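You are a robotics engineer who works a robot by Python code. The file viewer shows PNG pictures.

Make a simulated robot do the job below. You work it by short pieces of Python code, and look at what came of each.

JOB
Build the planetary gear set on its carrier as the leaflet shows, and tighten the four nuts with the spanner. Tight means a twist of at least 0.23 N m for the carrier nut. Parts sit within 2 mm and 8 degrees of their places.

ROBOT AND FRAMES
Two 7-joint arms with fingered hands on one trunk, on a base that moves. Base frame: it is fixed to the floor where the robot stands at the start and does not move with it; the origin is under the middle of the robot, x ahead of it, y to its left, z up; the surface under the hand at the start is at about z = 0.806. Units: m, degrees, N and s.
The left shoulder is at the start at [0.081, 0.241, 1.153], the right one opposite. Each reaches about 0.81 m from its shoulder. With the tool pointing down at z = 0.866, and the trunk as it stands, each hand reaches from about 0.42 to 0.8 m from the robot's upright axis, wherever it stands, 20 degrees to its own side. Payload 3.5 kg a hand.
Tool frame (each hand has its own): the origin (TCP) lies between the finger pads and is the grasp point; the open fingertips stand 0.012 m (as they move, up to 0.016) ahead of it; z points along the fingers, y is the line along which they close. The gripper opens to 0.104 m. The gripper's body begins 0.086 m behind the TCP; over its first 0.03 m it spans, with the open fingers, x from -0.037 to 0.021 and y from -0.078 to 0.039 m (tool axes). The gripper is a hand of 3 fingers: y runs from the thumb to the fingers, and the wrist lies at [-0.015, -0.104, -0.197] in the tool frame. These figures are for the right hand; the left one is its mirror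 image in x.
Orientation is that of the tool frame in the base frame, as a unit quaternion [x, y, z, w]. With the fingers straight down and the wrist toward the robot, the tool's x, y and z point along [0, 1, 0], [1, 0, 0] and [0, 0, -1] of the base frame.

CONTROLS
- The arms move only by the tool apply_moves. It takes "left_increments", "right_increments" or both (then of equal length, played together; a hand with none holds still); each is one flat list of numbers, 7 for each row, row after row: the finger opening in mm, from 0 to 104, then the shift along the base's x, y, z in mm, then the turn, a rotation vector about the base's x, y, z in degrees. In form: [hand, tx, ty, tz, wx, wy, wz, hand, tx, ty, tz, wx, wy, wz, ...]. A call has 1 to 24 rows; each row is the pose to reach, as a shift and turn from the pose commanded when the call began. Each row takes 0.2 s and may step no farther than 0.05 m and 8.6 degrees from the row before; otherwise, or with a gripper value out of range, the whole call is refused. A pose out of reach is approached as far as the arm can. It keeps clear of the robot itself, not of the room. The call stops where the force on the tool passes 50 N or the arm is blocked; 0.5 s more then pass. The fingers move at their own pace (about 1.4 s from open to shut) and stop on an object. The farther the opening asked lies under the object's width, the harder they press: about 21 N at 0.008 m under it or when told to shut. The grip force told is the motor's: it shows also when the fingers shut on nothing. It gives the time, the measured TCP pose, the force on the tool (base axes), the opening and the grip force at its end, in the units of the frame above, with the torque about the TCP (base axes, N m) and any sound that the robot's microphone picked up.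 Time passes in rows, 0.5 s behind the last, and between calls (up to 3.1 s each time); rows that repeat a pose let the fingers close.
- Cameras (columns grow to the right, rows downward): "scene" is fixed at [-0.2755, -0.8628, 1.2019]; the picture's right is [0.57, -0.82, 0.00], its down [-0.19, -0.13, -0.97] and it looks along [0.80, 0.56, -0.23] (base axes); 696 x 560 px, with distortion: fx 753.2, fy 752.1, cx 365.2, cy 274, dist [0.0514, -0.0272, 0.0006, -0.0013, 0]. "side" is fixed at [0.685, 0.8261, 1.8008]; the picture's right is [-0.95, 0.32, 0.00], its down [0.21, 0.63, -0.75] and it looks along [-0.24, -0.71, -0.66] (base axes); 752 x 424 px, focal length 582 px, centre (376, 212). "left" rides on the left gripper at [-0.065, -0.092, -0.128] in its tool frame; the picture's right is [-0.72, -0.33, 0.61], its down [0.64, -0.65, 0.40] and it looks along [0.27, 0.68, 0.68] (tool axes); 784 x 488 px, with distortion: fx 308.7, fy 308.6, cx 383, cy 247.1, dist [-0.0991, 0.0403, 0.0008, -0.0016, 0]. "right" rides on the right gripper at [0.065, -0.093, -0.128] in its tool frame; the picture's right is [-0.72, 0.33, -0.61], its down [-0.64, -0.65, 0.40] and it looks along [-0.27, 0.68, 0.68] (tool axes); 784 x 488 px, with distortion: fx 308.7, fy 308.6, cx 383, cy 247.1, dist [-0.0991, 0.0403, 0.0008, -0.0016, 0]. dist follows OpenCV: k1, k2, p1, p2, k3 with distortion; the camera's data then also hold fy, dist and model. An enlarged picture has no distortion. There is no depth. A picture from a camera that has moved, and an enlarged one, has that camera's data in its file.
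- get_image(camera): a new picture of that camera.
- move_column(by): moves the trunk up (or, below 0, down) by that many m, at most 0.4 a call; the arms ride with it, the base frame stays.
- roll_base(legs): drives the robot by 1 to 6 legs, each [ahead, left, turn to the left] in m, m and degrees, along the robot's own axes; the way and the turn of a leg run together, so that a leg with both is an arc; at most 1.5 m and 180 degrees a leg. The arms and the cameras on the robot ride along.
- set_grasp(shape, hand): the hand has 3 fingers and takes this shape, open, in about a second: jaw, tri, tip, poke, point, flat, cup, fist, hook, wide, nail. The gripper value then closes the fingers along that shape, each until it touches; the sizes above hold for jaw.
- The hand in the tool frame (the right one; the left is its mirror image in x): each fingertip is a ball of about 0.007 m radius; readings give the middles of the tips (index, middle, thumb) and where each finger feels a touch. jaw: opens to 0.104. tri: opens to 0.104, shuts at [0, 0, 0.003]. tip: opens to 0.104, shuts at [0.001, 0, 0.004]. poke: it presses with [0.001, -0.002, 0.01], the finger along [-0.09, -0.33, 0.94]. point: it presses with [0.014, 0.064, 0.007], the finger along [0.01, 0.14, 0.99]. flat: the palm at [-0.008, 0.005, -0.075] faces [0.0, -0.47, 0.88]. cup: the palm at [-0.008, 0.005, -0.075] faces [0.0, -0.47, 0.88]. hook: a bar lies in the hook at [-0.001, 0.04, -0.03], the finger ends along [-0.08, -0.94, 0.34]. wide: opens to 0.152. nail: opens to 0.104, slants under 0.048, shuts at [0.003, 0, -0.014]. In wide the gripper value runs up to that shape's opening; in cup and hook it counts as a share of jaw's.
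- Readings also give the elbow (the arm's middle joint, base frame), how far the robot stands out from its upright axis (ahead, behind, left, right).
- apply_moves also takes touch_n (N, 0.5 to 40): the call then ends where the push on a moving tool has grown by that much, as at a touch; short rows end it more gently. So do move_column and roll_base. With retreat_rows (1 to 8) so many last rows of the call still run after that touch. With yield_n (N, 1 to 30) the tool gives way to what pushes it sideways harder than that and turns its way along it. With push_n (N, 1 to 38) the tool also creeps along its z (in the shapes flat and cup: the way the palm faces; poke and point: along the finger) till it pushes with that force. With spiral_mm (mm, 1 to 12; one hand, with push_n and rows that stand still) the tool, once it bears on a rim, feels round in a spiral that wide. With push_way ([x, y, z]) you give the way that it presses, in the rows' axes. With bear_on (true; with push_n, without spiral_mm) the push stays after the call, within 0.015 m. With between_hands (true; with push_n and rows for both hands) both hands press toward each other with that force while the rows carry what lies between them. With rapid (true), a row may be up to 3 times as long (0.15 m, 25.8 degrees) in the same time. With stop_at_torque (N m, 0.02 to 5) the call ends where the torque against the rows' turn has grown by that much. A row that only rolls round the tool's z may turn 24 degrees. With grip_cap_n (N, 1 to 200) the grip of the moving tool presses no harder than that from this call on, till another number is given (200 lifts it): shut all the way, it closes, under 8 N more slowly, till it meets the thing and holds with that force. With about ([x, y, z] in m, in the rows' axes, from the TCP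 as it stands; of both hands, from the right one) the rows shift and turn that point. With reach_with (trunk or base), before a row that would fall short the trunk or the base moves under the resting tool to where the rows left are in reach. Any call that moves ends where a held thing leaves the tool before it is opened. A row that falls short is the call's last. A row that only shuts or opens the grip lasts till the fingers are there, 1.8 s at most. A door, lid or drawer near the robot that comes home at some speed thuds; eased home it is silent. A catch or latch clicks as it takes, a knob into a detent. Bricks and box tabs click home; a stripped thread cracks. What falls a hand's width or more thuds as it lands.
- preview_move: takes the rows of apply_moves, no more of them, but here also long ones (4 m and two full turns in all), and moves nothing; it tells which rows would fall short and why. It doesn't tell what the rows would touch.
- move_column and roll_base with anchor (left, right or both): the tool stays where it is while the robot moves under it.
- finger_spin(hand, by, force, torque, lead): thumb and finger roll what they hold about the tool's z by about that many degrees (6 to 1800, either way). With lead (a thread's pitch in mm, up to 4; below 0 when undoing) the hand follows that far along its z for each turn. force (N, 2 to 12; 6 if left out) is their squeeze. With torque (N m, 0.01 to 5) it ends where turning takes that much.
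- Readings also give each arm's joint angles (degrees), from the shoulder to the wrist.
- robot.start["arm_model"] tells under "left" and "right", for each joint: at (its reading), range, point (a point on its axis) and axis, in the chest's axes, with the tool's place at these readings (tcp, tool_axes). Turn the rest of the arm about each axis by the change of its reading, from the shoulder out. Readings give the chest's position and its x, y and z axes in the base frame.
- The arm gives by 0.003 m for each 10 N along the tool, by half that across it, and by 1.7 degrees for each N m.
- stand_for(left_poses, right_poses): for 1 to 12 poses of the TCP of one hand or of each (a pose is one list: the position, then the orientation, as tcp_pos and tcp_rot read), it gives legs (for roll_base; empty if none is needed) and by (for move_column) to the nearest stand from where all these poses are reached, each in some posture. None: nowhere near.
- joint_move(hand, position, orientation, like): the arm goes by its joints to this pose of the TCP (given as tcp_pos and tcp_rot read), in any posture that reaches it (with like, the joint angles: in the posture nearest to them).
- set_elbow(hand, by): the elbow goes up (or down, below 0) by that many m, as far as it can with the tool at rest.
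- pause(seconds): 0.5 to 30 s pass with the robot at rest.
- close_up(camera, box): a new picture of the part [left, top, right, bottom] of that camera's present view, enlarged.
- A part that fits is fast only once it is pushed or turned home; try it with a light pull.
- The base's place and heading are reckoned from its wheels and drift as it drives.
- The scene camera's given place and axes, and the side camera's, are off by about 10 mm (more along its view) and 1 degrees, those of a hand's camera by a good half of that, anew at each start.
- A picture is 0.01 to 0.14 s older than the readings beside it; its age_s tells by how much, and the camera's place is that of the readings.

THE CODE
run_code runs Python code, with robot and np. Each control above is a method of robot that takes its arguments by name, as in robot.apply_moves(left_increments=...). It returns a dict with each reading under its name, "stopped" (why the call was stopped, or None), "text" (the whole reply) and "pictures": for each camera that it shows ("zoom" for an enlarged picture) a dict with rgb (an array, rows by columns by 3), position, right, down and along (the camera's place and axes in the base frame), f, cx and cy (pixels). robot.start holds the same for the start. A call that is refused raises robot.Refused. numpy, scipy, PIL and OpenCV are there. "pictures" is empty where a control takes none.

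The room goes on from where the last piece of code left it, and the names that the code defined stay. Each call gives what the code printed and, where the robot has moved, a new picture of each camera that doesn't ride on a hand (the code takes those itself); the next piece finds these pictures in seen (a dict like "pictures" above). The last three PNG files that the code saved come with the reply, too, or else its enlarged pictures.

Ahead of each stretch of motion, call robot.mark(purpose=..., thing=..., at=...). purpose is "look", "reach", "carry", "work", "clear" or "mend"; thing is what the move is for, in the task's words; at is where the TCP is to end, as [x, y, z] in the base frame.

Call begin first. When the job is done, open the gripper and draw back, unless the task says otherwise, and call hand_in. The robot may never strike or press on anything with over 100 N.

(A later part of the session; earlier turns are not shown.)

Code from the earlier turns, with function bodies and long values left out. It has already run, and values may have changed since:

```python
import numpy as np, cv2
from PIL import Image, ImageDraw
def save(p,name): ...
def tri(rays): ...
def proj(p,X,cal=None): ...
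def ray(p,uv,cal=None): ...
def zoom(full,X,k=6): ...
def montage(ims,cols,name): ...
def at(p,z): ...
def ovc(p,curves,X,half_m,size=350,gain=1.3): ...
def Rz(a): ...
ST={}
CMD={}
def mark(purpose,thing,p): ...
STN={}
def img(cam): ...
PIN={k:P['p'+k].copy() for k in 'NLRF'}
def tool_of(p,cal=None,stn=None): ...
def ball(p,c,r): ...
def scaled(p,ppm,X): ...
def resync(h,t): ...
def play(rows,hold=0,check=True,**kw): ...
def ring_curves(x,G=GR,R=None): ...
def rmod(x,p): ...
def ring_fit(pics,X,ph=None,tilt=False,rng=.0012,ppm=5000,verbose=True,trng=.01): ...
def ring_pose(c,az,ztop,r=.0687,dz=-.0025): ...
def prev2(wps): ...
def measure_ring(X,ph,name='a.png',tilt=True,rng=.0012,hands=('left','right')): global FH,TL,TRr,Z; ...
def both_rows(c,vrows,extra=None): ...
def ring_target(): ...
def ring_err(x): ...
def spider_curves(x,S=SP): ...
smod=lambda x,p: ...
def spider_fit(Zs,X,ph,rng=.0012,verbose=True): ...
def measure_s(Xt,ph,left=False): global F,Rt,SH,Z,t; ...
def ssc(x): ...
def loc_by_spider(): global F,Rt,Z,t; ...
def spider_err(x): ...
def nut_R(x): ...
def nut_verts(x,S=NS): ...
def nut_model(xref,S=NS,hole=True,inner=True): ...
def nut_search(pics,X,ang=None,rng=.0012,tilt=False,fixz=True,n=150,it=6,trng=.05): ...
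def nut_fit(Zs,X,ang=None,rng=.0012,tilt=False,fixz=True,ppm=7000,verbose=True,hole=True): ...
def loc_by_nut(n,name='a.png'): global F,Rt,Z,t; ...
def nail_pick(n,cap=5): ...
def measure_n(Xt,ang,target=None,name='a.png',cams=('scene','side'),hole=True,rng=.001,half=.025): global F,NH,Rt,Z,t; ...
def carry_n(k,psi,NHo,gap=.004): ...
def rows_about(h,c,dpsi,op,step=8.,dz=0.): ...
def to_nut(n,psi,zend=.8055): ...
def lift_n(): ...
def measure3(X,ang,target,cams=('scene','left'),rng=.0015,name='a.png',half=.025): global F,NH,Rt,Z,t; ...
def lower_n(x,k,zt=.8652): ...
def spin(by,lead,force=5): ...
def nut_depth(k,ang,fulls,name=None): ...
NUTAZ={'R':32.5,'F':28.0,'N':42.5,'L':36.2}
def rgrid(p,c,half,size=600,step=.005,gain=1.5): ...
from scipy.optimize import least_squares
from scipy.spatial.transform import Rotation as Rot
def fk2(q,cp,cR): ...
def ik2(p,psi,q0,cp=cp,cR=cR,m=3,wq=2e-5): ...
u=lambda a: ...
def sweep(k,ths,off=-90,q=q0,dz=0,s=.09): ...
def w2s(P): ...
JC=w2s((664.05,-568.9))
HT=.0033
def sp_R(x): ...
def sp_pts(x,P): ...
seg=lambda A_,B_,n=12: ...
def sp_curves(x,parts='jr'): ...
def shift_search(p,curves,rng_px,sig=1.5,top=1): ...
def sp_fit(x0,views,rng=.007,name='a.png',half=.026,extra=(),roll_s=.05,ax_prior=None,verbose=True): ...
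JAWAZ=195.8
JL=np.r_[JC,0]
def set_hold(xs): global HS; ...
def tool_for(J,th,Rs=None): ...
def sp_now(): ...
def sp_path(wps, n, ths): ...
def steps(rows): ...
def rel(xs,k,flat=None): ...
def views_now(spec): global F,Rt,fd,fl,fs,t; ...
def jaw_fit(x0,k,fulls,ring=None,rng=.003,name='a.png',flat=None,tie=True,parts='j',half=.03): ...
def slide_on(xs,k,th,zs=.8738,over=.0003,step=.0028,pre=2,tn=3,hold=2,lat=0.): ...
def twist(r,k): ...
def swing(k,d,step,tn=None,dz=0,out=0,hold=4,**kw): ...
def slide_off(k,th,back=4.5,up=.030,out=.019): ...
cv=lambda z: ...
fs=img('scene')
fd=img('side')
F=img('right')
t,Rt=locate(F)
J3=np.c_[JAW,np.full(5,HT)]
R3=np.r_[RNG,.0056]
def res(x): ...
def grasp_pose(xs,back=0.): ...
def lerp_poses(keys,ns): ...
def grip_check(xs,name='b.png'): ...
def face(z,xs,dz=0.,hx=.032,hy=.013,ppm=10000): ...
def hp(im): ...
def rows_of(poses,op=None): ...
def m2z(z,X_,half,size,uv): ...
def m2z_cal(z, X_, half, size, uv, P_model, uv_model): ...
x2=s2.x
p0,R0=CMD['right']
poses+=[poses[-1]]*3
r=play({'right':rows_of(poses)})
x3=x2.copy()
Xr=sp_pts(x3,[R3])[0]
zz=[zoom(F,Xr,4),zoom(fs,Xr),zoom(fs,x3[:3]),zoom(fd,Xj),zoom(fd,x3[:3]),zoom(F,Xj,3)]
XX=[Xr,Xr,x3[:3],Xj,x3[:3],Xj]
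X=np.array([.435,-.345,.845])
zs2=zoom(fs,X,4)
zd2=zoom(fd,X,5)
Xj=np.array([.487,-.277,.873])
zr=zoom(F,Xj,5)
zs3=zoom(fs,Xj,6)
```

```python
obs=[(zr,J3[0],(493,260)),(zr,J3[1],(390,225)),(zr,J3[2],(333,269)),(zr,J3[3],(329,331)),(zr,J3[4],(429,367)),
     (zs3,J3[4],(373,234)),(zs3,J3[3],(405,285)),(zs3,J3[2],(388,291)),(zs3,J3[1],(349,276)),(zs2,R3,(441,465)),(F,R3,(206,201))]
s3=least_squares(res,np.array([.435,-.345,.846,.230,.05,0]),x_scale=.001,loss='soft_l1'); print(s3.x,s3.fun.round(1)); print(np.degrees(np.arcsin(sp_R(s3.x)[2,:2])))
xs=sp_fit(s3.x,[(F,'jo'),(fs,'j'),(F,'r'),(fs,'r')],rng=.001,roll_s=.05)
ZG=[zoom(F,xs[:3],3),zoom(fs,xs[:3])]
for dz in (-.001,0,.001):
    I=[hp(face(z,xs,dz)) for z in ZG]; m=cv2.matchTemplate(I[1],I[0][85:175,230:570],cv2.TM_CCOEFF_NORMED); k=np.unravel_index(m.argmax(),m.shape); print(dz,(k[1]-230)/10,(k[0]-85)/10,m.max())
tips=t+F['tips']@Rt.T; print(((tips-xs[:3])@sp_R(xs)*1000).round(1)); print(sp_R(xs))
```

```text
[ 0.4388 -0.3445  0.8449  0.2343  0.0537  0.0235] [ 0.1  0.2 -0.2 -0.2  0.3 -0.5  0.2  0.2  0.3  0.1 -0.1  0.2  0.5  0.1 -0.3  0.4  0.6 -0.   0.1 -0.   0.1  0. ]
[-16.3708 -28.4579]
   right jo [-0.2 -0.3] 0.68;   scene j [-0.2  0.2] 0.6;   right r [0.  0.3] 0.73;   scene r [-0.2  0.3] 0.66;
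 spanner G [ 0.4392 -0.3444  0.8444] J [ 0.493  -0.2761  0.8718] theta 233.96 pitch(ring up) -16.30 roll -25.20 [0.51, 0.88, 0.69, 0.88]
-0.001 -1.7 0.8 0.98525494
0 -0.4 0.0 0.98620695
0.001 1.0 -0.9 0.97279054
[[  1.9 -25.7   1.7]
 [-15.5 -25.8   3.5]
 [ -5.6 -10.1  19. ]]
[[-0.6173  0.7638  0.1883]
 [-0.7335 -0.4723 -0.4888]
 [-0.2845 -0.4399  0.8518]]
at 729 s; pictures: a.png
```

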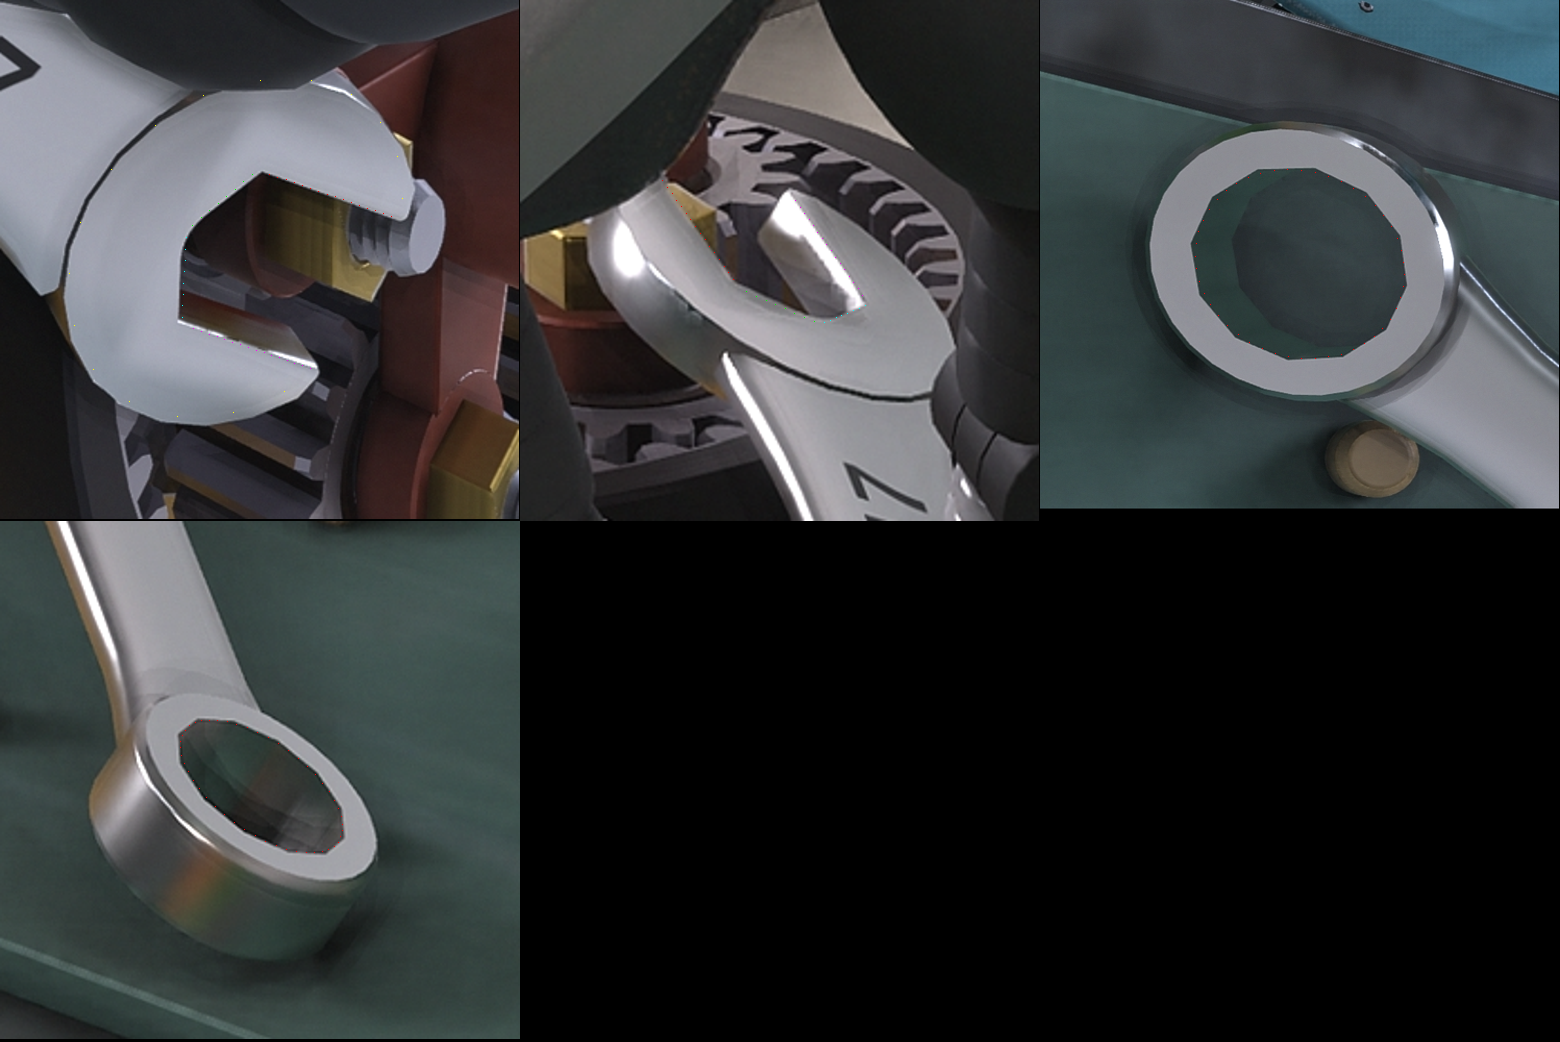

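```python
xs[4:]=(xs[4:]+s3.x[4:])/2; xs[:3]+=sp_R(xs)[:,2]*.0001; xg=xs.copy()
HG=np.array([.002,-.0006,.0025])
pe,Re=grasp_pose(xs,.0005); pp,_=grasp_pose(xs,.024); print(pe,pp,CMD['right'][0],np.degrees(Rot.from_matrix(Re@CMD['right'][1].T).magnitude()))
poses=lerp_poses([(pp,Re),(pe,Re)],[7,4]); poses+=[poses[-1]]; rows=rows_of(poses,34); print(steps(rows))
Rs=sp_R(xs); TP=np.array([[.008,.024,.004],[-.009,.024,.004],[0,-.024,.003]])
for p,R in poses[:8]: print((((p+TP@R.T)-xs[:3])@Rs*1000).round(0).tolist())
pv=robot.preview_move(right_increments=[float(v) for v in rows.ravel()]); print(pv['text'])
```

```text
[ 0.4406 -0.3442  0.8479] [ 0.4455 -0.3559  0.8677] [ 0.4295 -0.3362  0.8665] 46.332453668655056
(np.float64(5.9), np.float64(6.6))
[[2.0, -34.0, -4.0], [-15.0, -34.0, -4.0], [-5.0, 2.0, 27.0]]
[[3.0, -33.0, -0.0], [-14.0, -33.0, 0.0], [-5.0, 6.0, 27.0]]
[[3.0, -32.0, 4.0], [-14.0, -32.0, 4.0], [-4.0, 10.0, 26.0]]
[[4.0, -31.0, 8.0], [-13.0, -31.0, 9.0], [-4.0, 14.0, 26.0]]
[[5.0, -29.0, 13.0], [-12.0, -29.0, 13.0], [-3.0, 18.0, 25.0]]
[[5.0, -27.0, 18.0], [-12.0, -27.0, 18.0], [-3.0, 21.0, 24.0]]
[[6.0, -25.0, 23.0], [-11.0, -25.0, 23.0], [-2.0, 23.0, 23.0]]
[[6.0, -25.0, 17.0], [-11.0, -25.0, 17.0], [-2.0, 23.0, 18.0]]
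every row is in reach
right fingertips at the last pose, as now bent (base frame): [[0.427, -0.344, 0.848], [0.438, -0.331, 0.853], [0.45, -0.349, 0.84]]
at 729 s; pictures: scene, side
```

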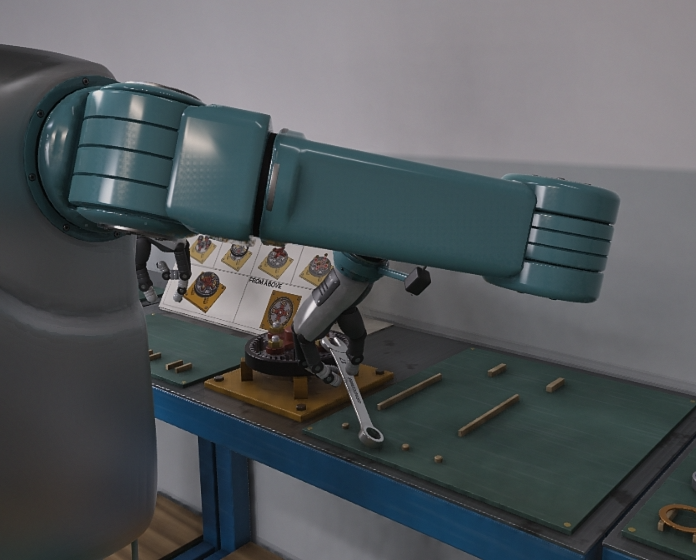

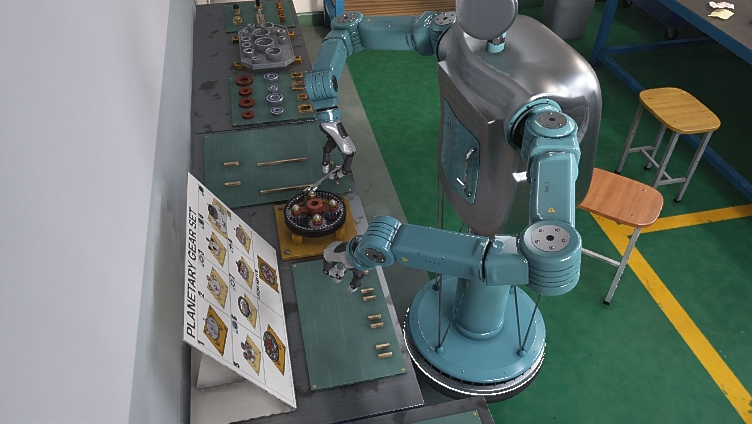

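```python
mark('mend','spanner that slipped',pe)
r=play({'right':rows}); print(r.get('right_touch'),ST['right_joint angles'])
V=views_now([('side','j'),('scene','r')]); resync('right',t)
def text_check(xs,k=3):
    ZG=[zoom(F,xs[:3],k),zoom(fs,xs[:3])]
    for dz in (-.001,0,.001):
        I=[hp(face(z,xs,dz)) for z in ZG]; m=cv2.matchTemplate(I[1],I[0][85:175,330:570],cv2.TM_CCOEFF_NORMED); k=np.unravel_index(m.argmax(),m.shape); print(dz,(k[1]-330)/10,(k[0]-85)/10,round(float(m.max()),2),end=' | ')
    montage([Image.fromarray(face(z,xs)) for z in ZG],2,'c.png')
text_check(xs); grip_check(xs)
```

```text
t=731.8 right tcp [ 0.4421 -0.3444  0.8486] psi 148.7 err [ 1.5 -0.2  0.7] [-0.1 -0.3  0.1] F [0.0, -0.2, 0.3] T [-0.01, 0.0, 0.02] open 0.0327 grip 0.0 | stopped: None
None [72.5, 35.7, -75.9, 64.0, 134.7, -98.5, -124.9]
loc ['L', 'R', 'F'] maxres 4.8 stn [-6.6  4.4 -0.9] [ 0.15  0.02 -1.19] tool [ 0.4397 -0.34    0.8476] minus cmd [-1.   4.2 -0.3] [-0.04 -0.23 -0.93]
-0.001 -0.2 2.2 0.64 | 0 1.1 0.3 0.61 | 0.001 2.5 -1.6 0.58 |  tips in spanner frame [[3.7, -27.9, -3.4], [-12.8, -26.5, -3.8], [-3.3, 21.8, -2.2]] G in tool [ 4.4 -3.2  0.5] rot [-0.5 -0.5  0.7]
at 732 s; pictures: scene, side, c.png, b.png
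```

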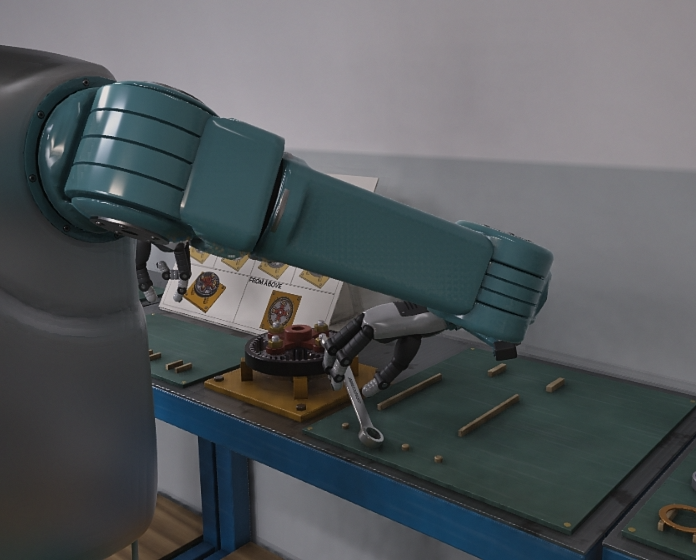

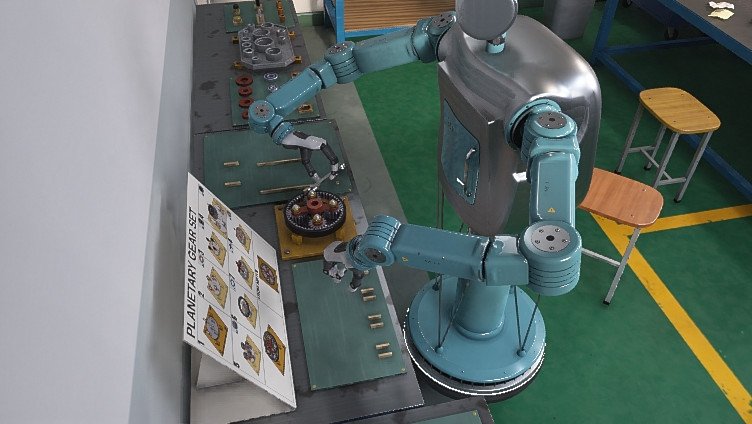

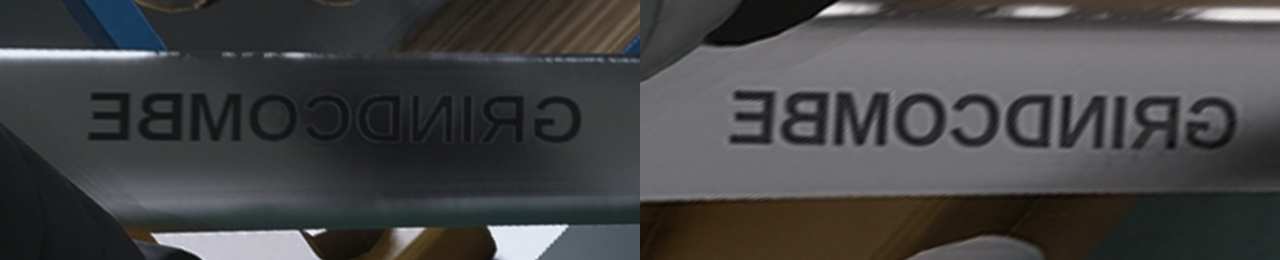

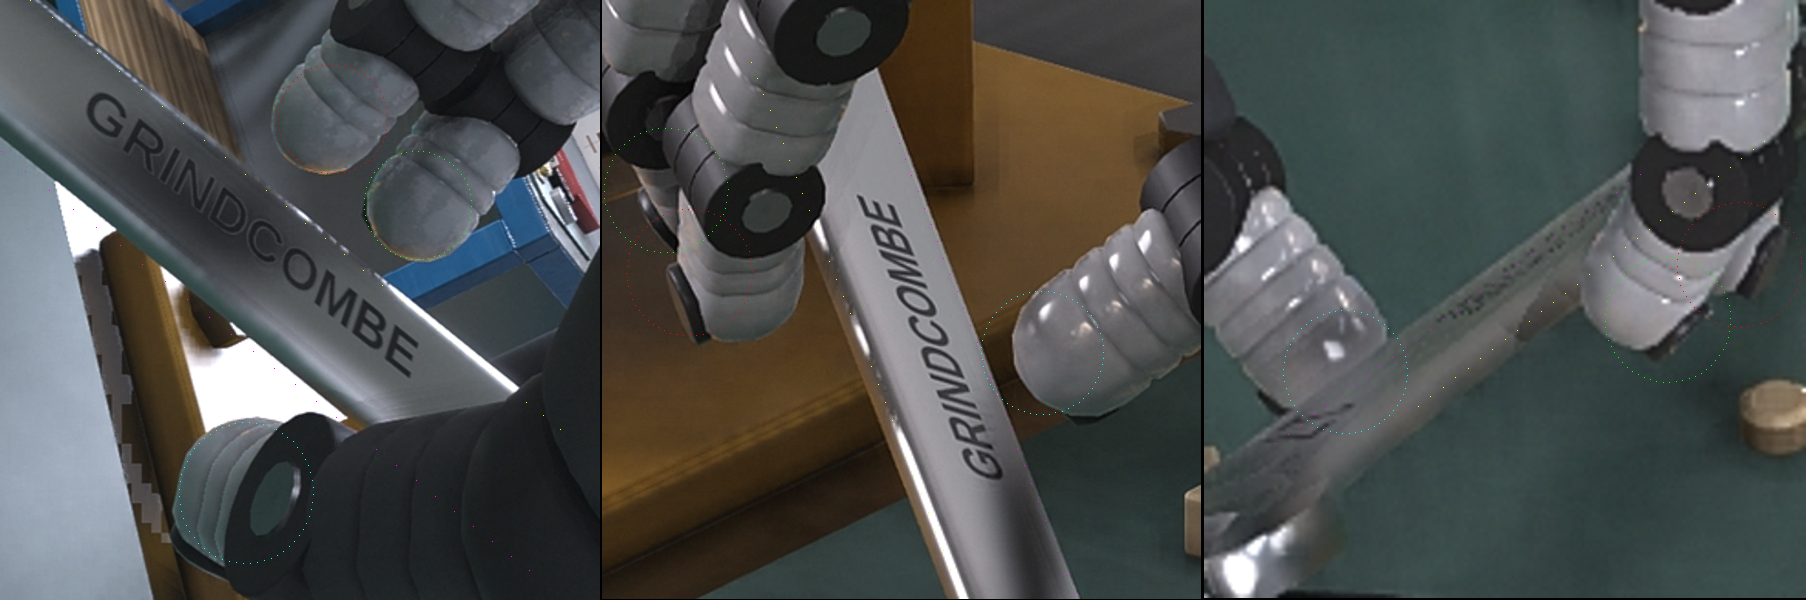

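```python
STN[F['st']][:]=0; STN[F['st']][:3]=[-.0012,.0003,-.001]
t,Rt=tool_of(F); print(t)
def tips_fix(t,Rt,use,X):
    tips=t+F['tips']@Rt.T; obs=[]
    for f,idx in use:
        p=scaled(zoom(f,X),6000,X)
        for i in idx:
            d,s=shift_search(p,[ball(p,tips[i],.0069)],.003*6000); print(f['cam'],i,(d/6).round(1),round(s,2),end='; '); obs.append((p,i,proj(p,tips[i][None])[0]+d))
    s=least_squares(lambda d:np.r_[np.concatenate([(proj(p,(tips[i]+d)[None])[0]-uv)/6 for p,i,uv in obs]),d*100],np.zeros(3),x_scale=.001,loss='soft_l1',f_scale=.5); print('\n shift',(s.x*1000).round(2)); return s.x
d=tips_fix(t,Rt,[(fs,(0,2)),(fd,(1,2))],xs[:3])
STN[F['st']][:3]+=d; t,Rt=tool_of(F); resync('right',t); print(t); text_check(xs); grip_check(xs)
```

```text
[ 0.442  -0.3453  0.8471]
scene 0 [-0.2 -0.2] 0.31; scene 2 [-1.7 -1.7] 0.34; side 1 [ 0.  -0.5] 0.4; side 2 [-1.7 -3. ] 0.28; 
 shift [-0.22  0.32  1.79]
[ 0.4417 -0.345   0.8489]
-0.001 -0.7 1.8 0.72 | 0 0.7 -0.1 0.73 | 0.001 2.1 -2.0 0.72 |  tips in spanner frame [[6.2, -24.5, 0.8], [-10.3, -23.4, 0.2], [-1.7, 25.1, 1.7]] G in tool [2.4 0.2 4.5] rot [-0.2  0.1 -0.3]
at 732 s; pictures: c.png, b.png
```

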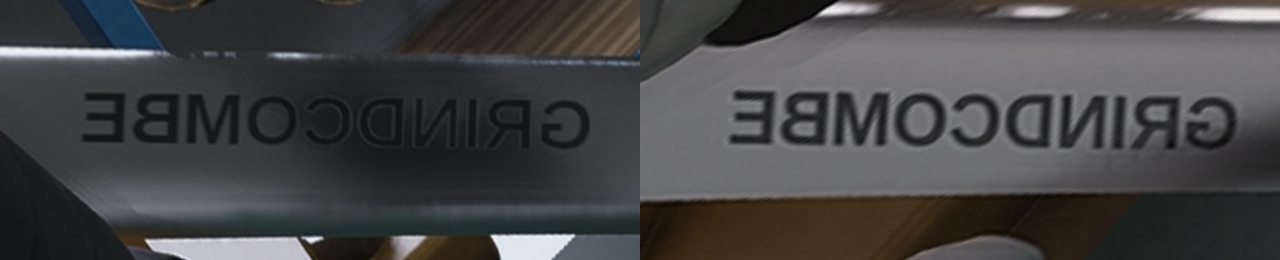

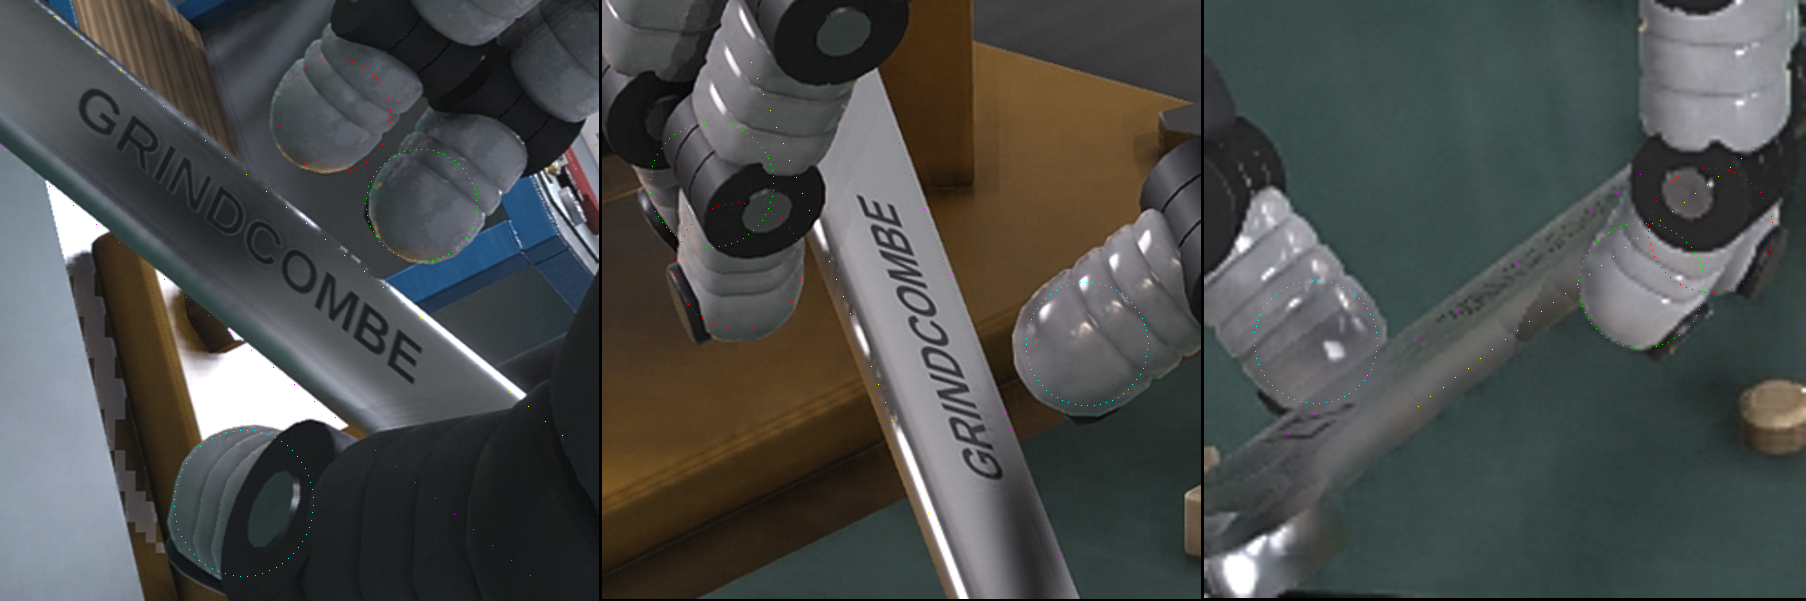

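```python
GOP=0.
p0,R0=CMD['right']; p1=p0+R0@[0,.0002,.0011]
rows=rows_of([(p1,R0)]*5); rows[:,0]=[27,27,0,0,0]
r=play({'right':rows},grip_cap_n=6); print(ST['right_fingertips'],r.get('right_touch'),r.get('right_mean force'))
def quick():
    global F,t,Rt,fs,fd
    F=img('right'); STN[F['st']][:]=0; STN[F['st']][:3]=[-.0014,.0006,0]; t,Rt=tool_of(F); fs=img('scene'); fd=img('side')
quick(); print(t); text_check(xs); grip_check(xs)
```

```text
t=733.8 right tcp [ 0.4417 -0.3444  0.847 ] psi 148.6 err [ 0.3 -0.1 -1.1] [-0.1 -0.2  0.1] F [-0.5, -0.2, 1.0] T [0.03, 0.0, 0.04] open 0.015 grip 6.1 | stopped: None
[[0.009, 0.0143, 0.004], [-0.0085, 0.0134, 0.0046], [-0.0002, -0.0154, 0.0014]] [[0.0088, 0.008, 0.0042], [-0.0077, 0.0085, 0.0049], [-0.0001, -0.0089, 0.0027]] [-0.25, 0.0, 0.44]
[ 0.4416 -0.3442  0.8482]
-0.001 -0.7 2.7 0.76 | 0 0.7 0.8 0.76 | 0.001 2.0 -1.1 0.77 |  tips in spanner frame [[6.4, -14.3, -0.6], [-11.1, -13.5, -1.2], [-2.9, 15.4, 2.1]] G in tool [ 2.7 -0.   3.5] rot [-0.2  0.  -0.3]
at 734 s; pictures: scene, side, c.png, b.png
```

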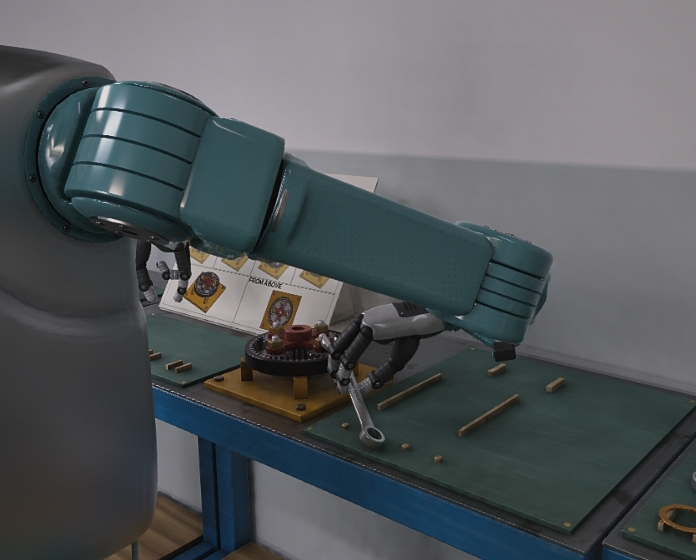

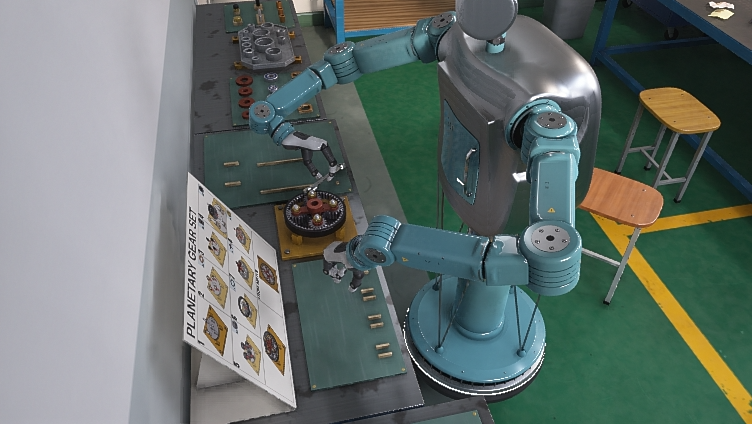

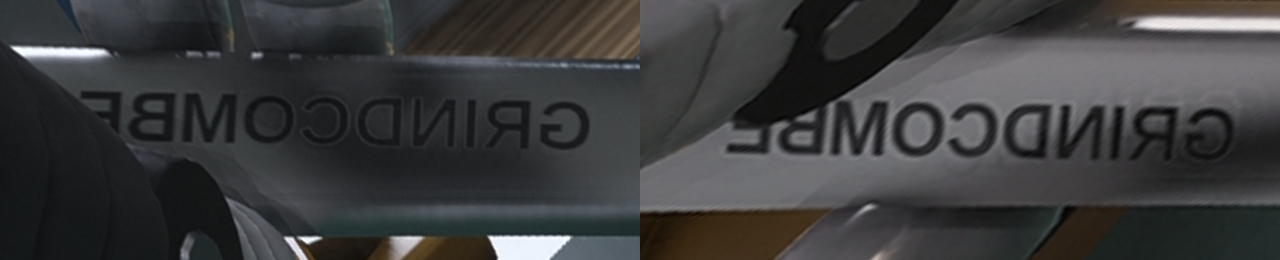

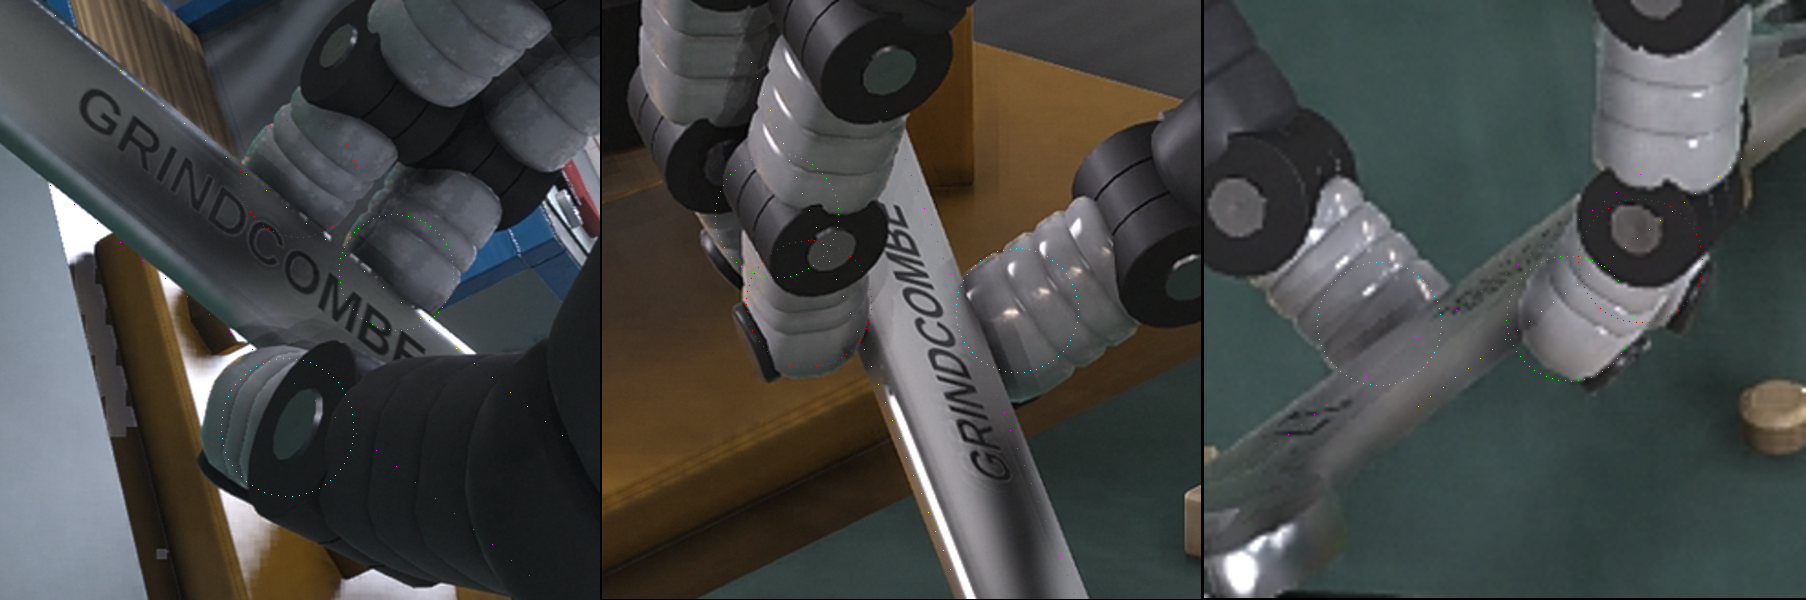

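```python
resync('right',t-[0,0,.0005]); p0,R0=CMD['right']
poses=[(p0+np.array(d)/1000,R0) for d in ((0,0,0),(0,0,0),(0,0,2),(0,0,5),(-1,-1,8),(-2,-2,10))]; poses+=[poses[-1]]*2
r=play({'right':rows_of(poses)},grip_cap_n=11); print(ST['right_fingertips'],r.get('right_touch'),r.get('right_mean force'))
quick(); x3=xs.copy(); x3[:3]+=[-.002,-.002,.010]
xs=sp_fit(x3,[(F,'jo'),(fs,'j'),(F,'r'),(fs,'r')],rng=.005,roll_s=.05); text_check(xs); grip_check(xs)
```

```text
t=735.6 right tcp [ 0.4392 -0.3463  0.8582] psi 148.6 err [-0.4 -0.1  0.5] [-0.1 -0.2  0.1] F [-0.1, 0.3, -0.3] T [0.0, 0.01, 0.04] open 0.0151 grip 11.0 | stopped: None
[[0.0093, 0.0125, 0.0028], [-0.0092, 0.013, 0.004], [-0.0002, -0.0154, 0.0014]] [[0.0093, 0.0086, 0.0025], [-0.0088, 0.0075, 0.0042], [-0.0001, -0.0099, 0.0029]] [-0.52, -0.49, -1.57]
   right jo [-2.3  2.2] 0.5;   scene j [-2.8  0.3] 0.32;   right r [ 1.  -2.5] 0.51;   scene r [ 2.7 -3.2] 0.72;
 spanner G [ 0.4384 -0.3475  0.855 ] J [ 0.4918 -0.2777  0.8788] theta 234.27 pitch(ring up) -14.11 roll -25.59 [0.6, 0.52, 0.78, 0.82]
-0.001 -0.9 1.1 0.78 | 0 0.6 -0.9 0.79 | 0.001 2.1 -2.9 0.79 |  tips in spanner frame [[7.2, -13.9, -1.5], [-11.3, -14.5, -2.0], [-2.4, 14.0, -0.0]] G in tool [ 2.1 -1.4  1.4] rot [ 0.6 -2.2 -0.4]
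at 736 s; pictures: scene, side, a.png, c.png, b.png
```

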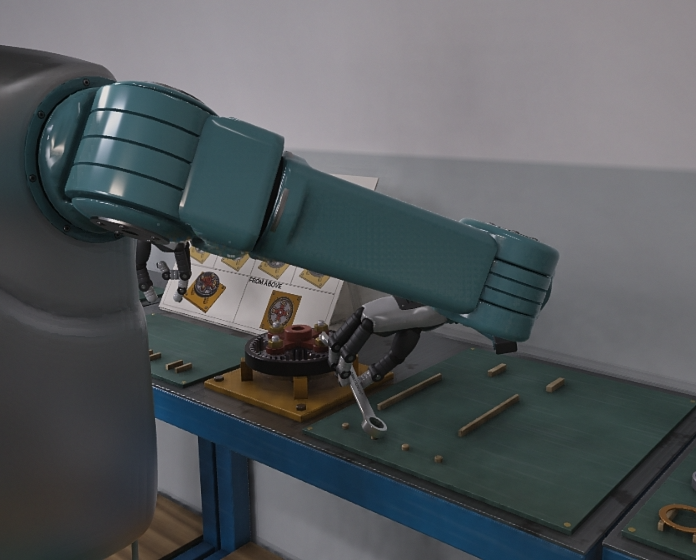

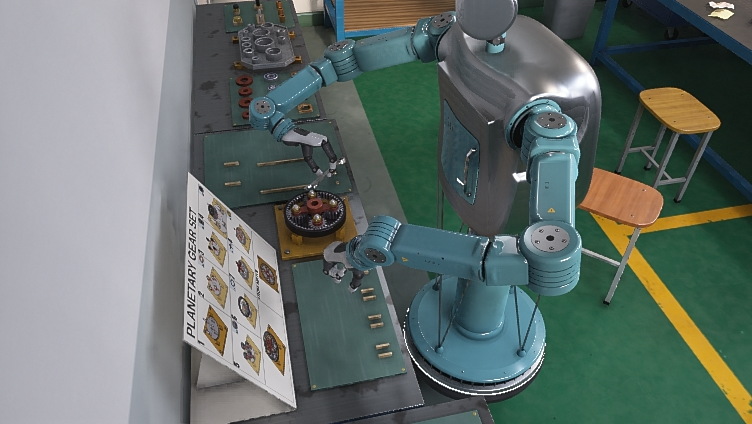

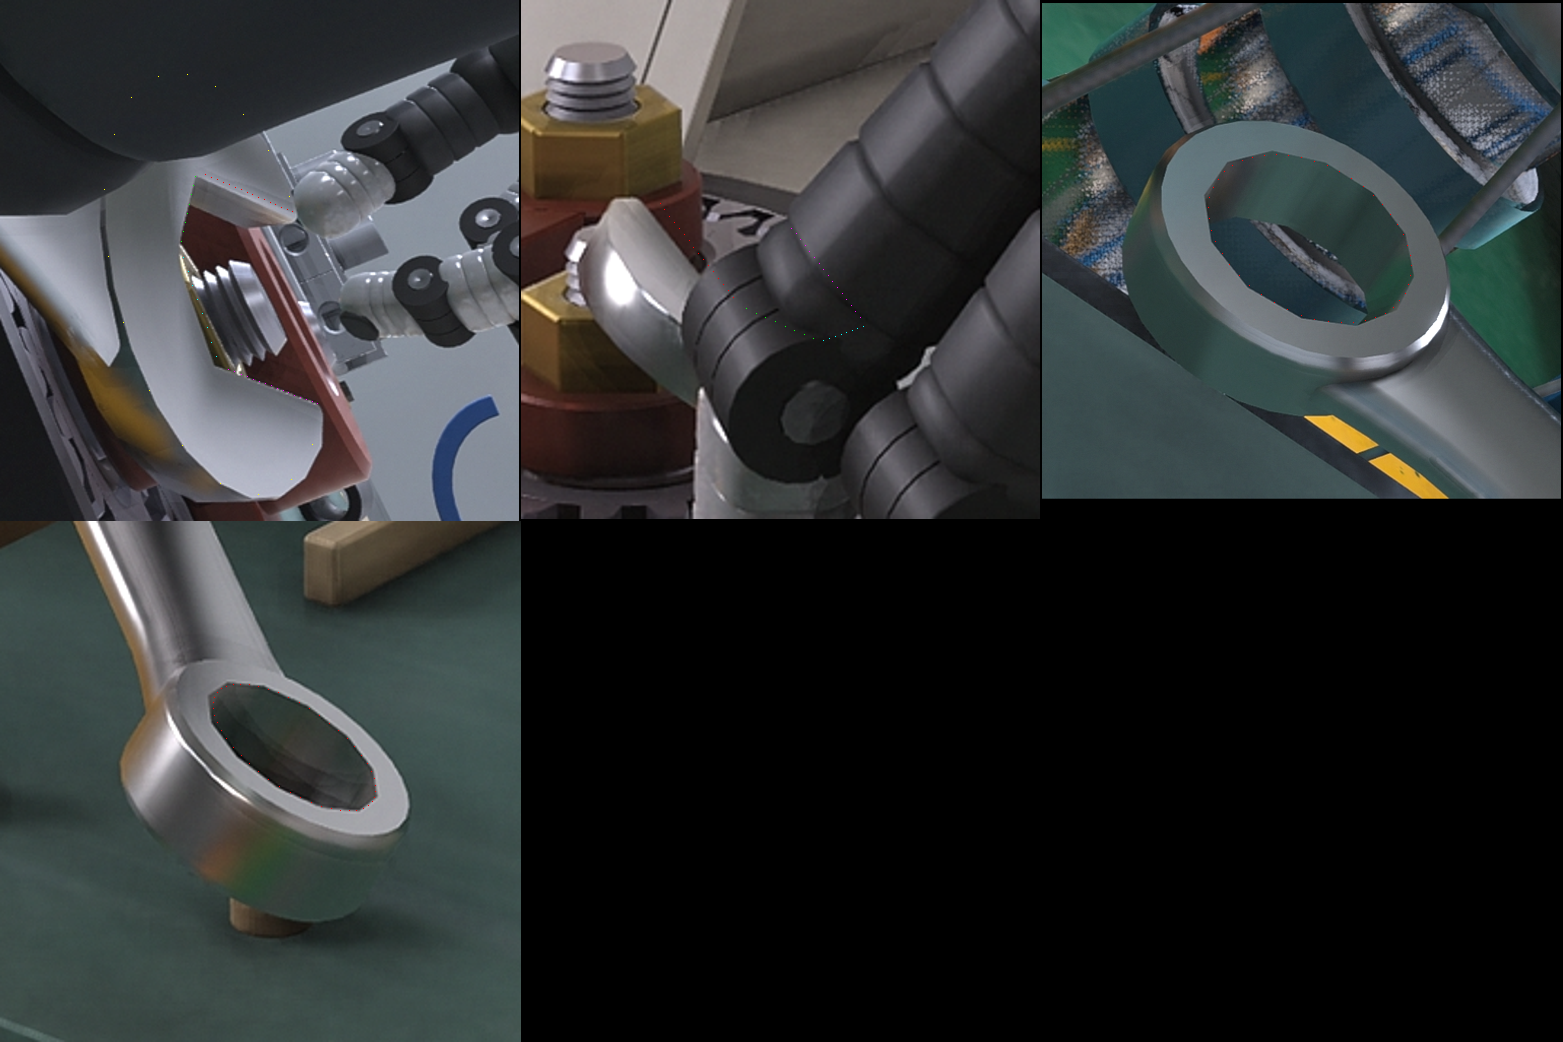

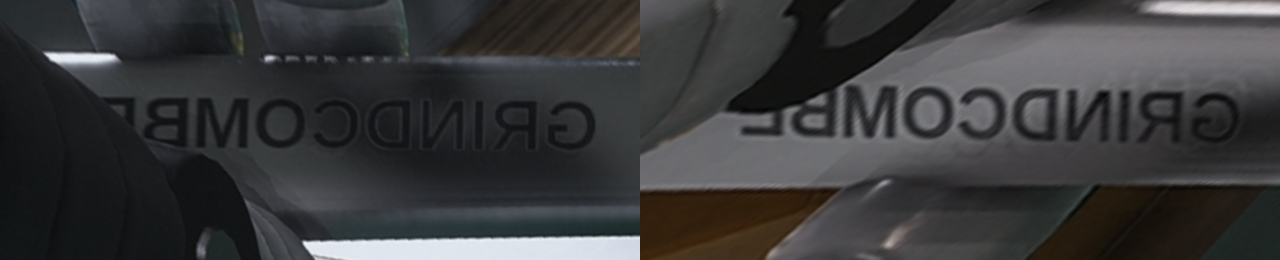

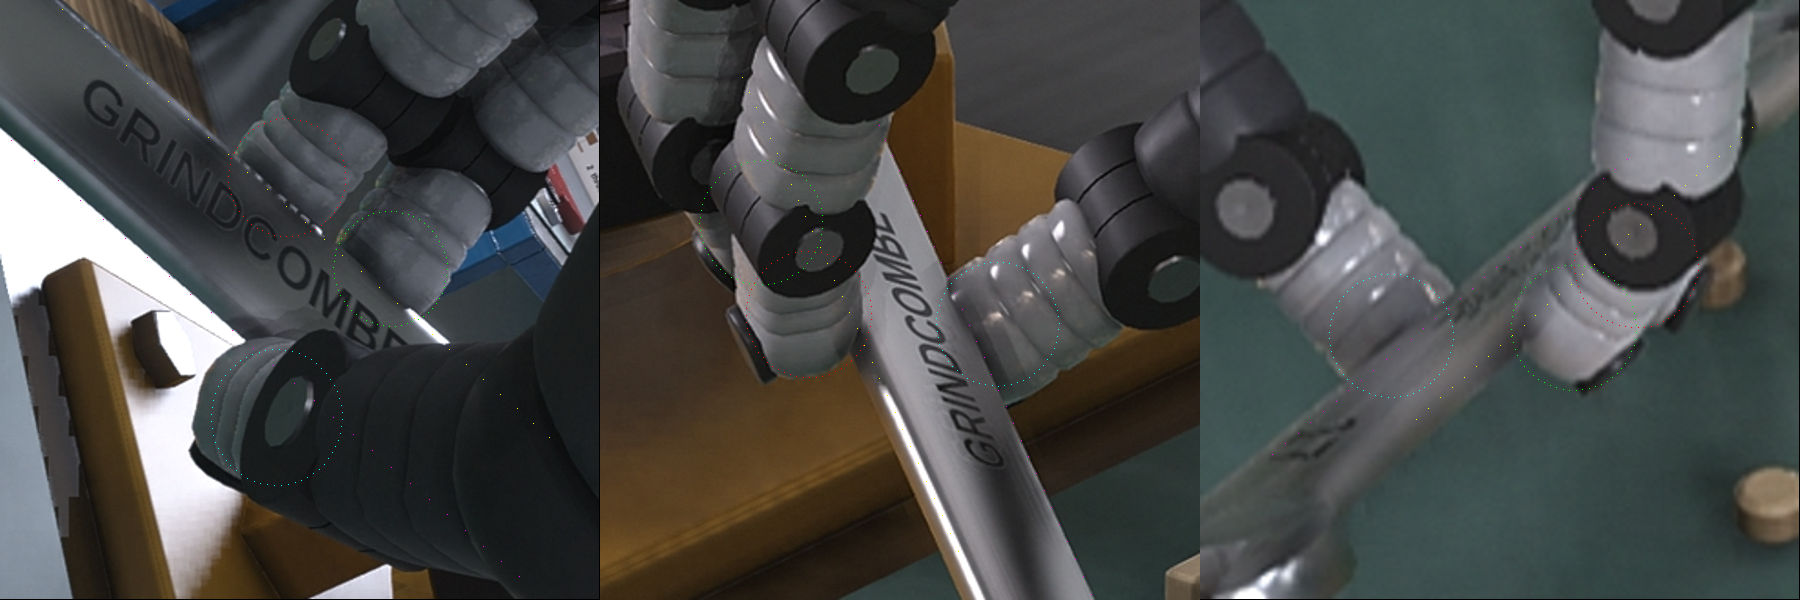

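```python
resync('right',t); set_hold(xs)
def sp_interp(J0,R0_,J1,R1_,ws_j,ws_r):
    rv=Rot.from_matrix(R1_@R0_.T).as_rotvec()
    return [tool_for(J0+(J1-J0)*a,None,Rot.from_rotvec(rv*b).as_matrix()@R0_) for a,b in zip(ws_j,ws_r)]
th=NUTAZ['R']+30-JAWAZ+360; Jh=at(PIN['R'],.8765)-.026*u(th+JAWAZ); J0=sp_pts(xs,[JL])[0]
wr=np.array([.02,.08,.18,.31,.45,.59,.72,.84,.93,.98,1]); wj=np.clip(wr*2.5+.1,0,1)
poses=sp_interp(J0,sp_R(xs),Jh,Rz(th),wj,wr); poses+=[poses[-1]]*3; rows=rows_of(poses); print(steps(rows))
mark('carry','spanner, to the right nut',poses[-1][0])
r=play({'right':rows}); print(ST['right_fingertips'],r.get('right_touch'),r.get('right_mean force'))
V=views_now([('side','j'),('scene','j'),('right','r'),('scene','r'),('side','r')]); resync('right',t)
xs=sp_fit(sp_now(),V,rng=.005); rel(xs,'R'); text_check(xs); grip_check(xs)
x,ss=nut_fit([zoom(fd,at(PIN['R'],.872))],at(PIN['R'],.8721),NUTAZ['R'],rng=.0003,hole=False)
```

```text
(np.float64(4.5), np.float64(4.4))
t=738.4 right tcp [ 0.4226 -0.3445  0.8778] psi 136.5 err [ 0.5  0.  -0.2] [-0.2 -0.1  0.4] F [0.5, 0.9, -2.7] T [-0.04, -0.04, -0.01] open 0.0146 grip 11.5 | stopped: None
[[0.0093, 0.0125, 0.0028], [-0.0092, 0.013, 0.004], [0.0, -0.0153, 0.0023]] [[0.0093, 0.008, 0.0036], [-0.0089, 0.0092, 0.004], [0.0004, -0.0097, 0.0031]] [-0.09, -0.07, -1.37]
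loc ['L', 'R', 'F'] maxres 0.6 stn [-2.7  0.2 -1.3] [ 0.05 -0.02  0.08] tool [ 0.4213 -0.3442  0.8769] minus cmd [-0.8  0.3 -1.1] [-0.12 -0.13  0.39]
   side j [0.7 0.7] 0.59;   scene j [-1.8  0.8] 0.5;   right r [-1.   0.8] 0.31;   scene r [ 2.3 -1.5] 0.68;   side r [-0.7 -0.7] 0.41;
 spanner G [ 0.4215 -0.3466  0.8755] J [ 0.4807 -0.2774  0.8743] theta -132.58 pitch(ring up) 0.75 roll 0.03 [0.98, 0.54, 0.82, 0.84, 0.67]
 nut ahead 25.21 left -3.18 up -0.76 mm; jaw minus nut 1.40 deg
-0.001 -2.8 1.3 0.82 | 0 -0.6 0.0 0.81 | 0.001 1.7 -1.4 0.78 |  tips in spanner frame [[7.3, -14.5, -1.7], [-11.3, -14.7, -1.9], [-1.6, 13.5, -1.0]] G in tool [ 1.7 -1.8  1.3] rot [ 0.7 -3.1  0.9]
 nut [ 0.4948 -0.2567  0.8721] flat az 31.9  [0.87]
at 738 s; pictures: scene, side, a.png, c.png, b.png
```

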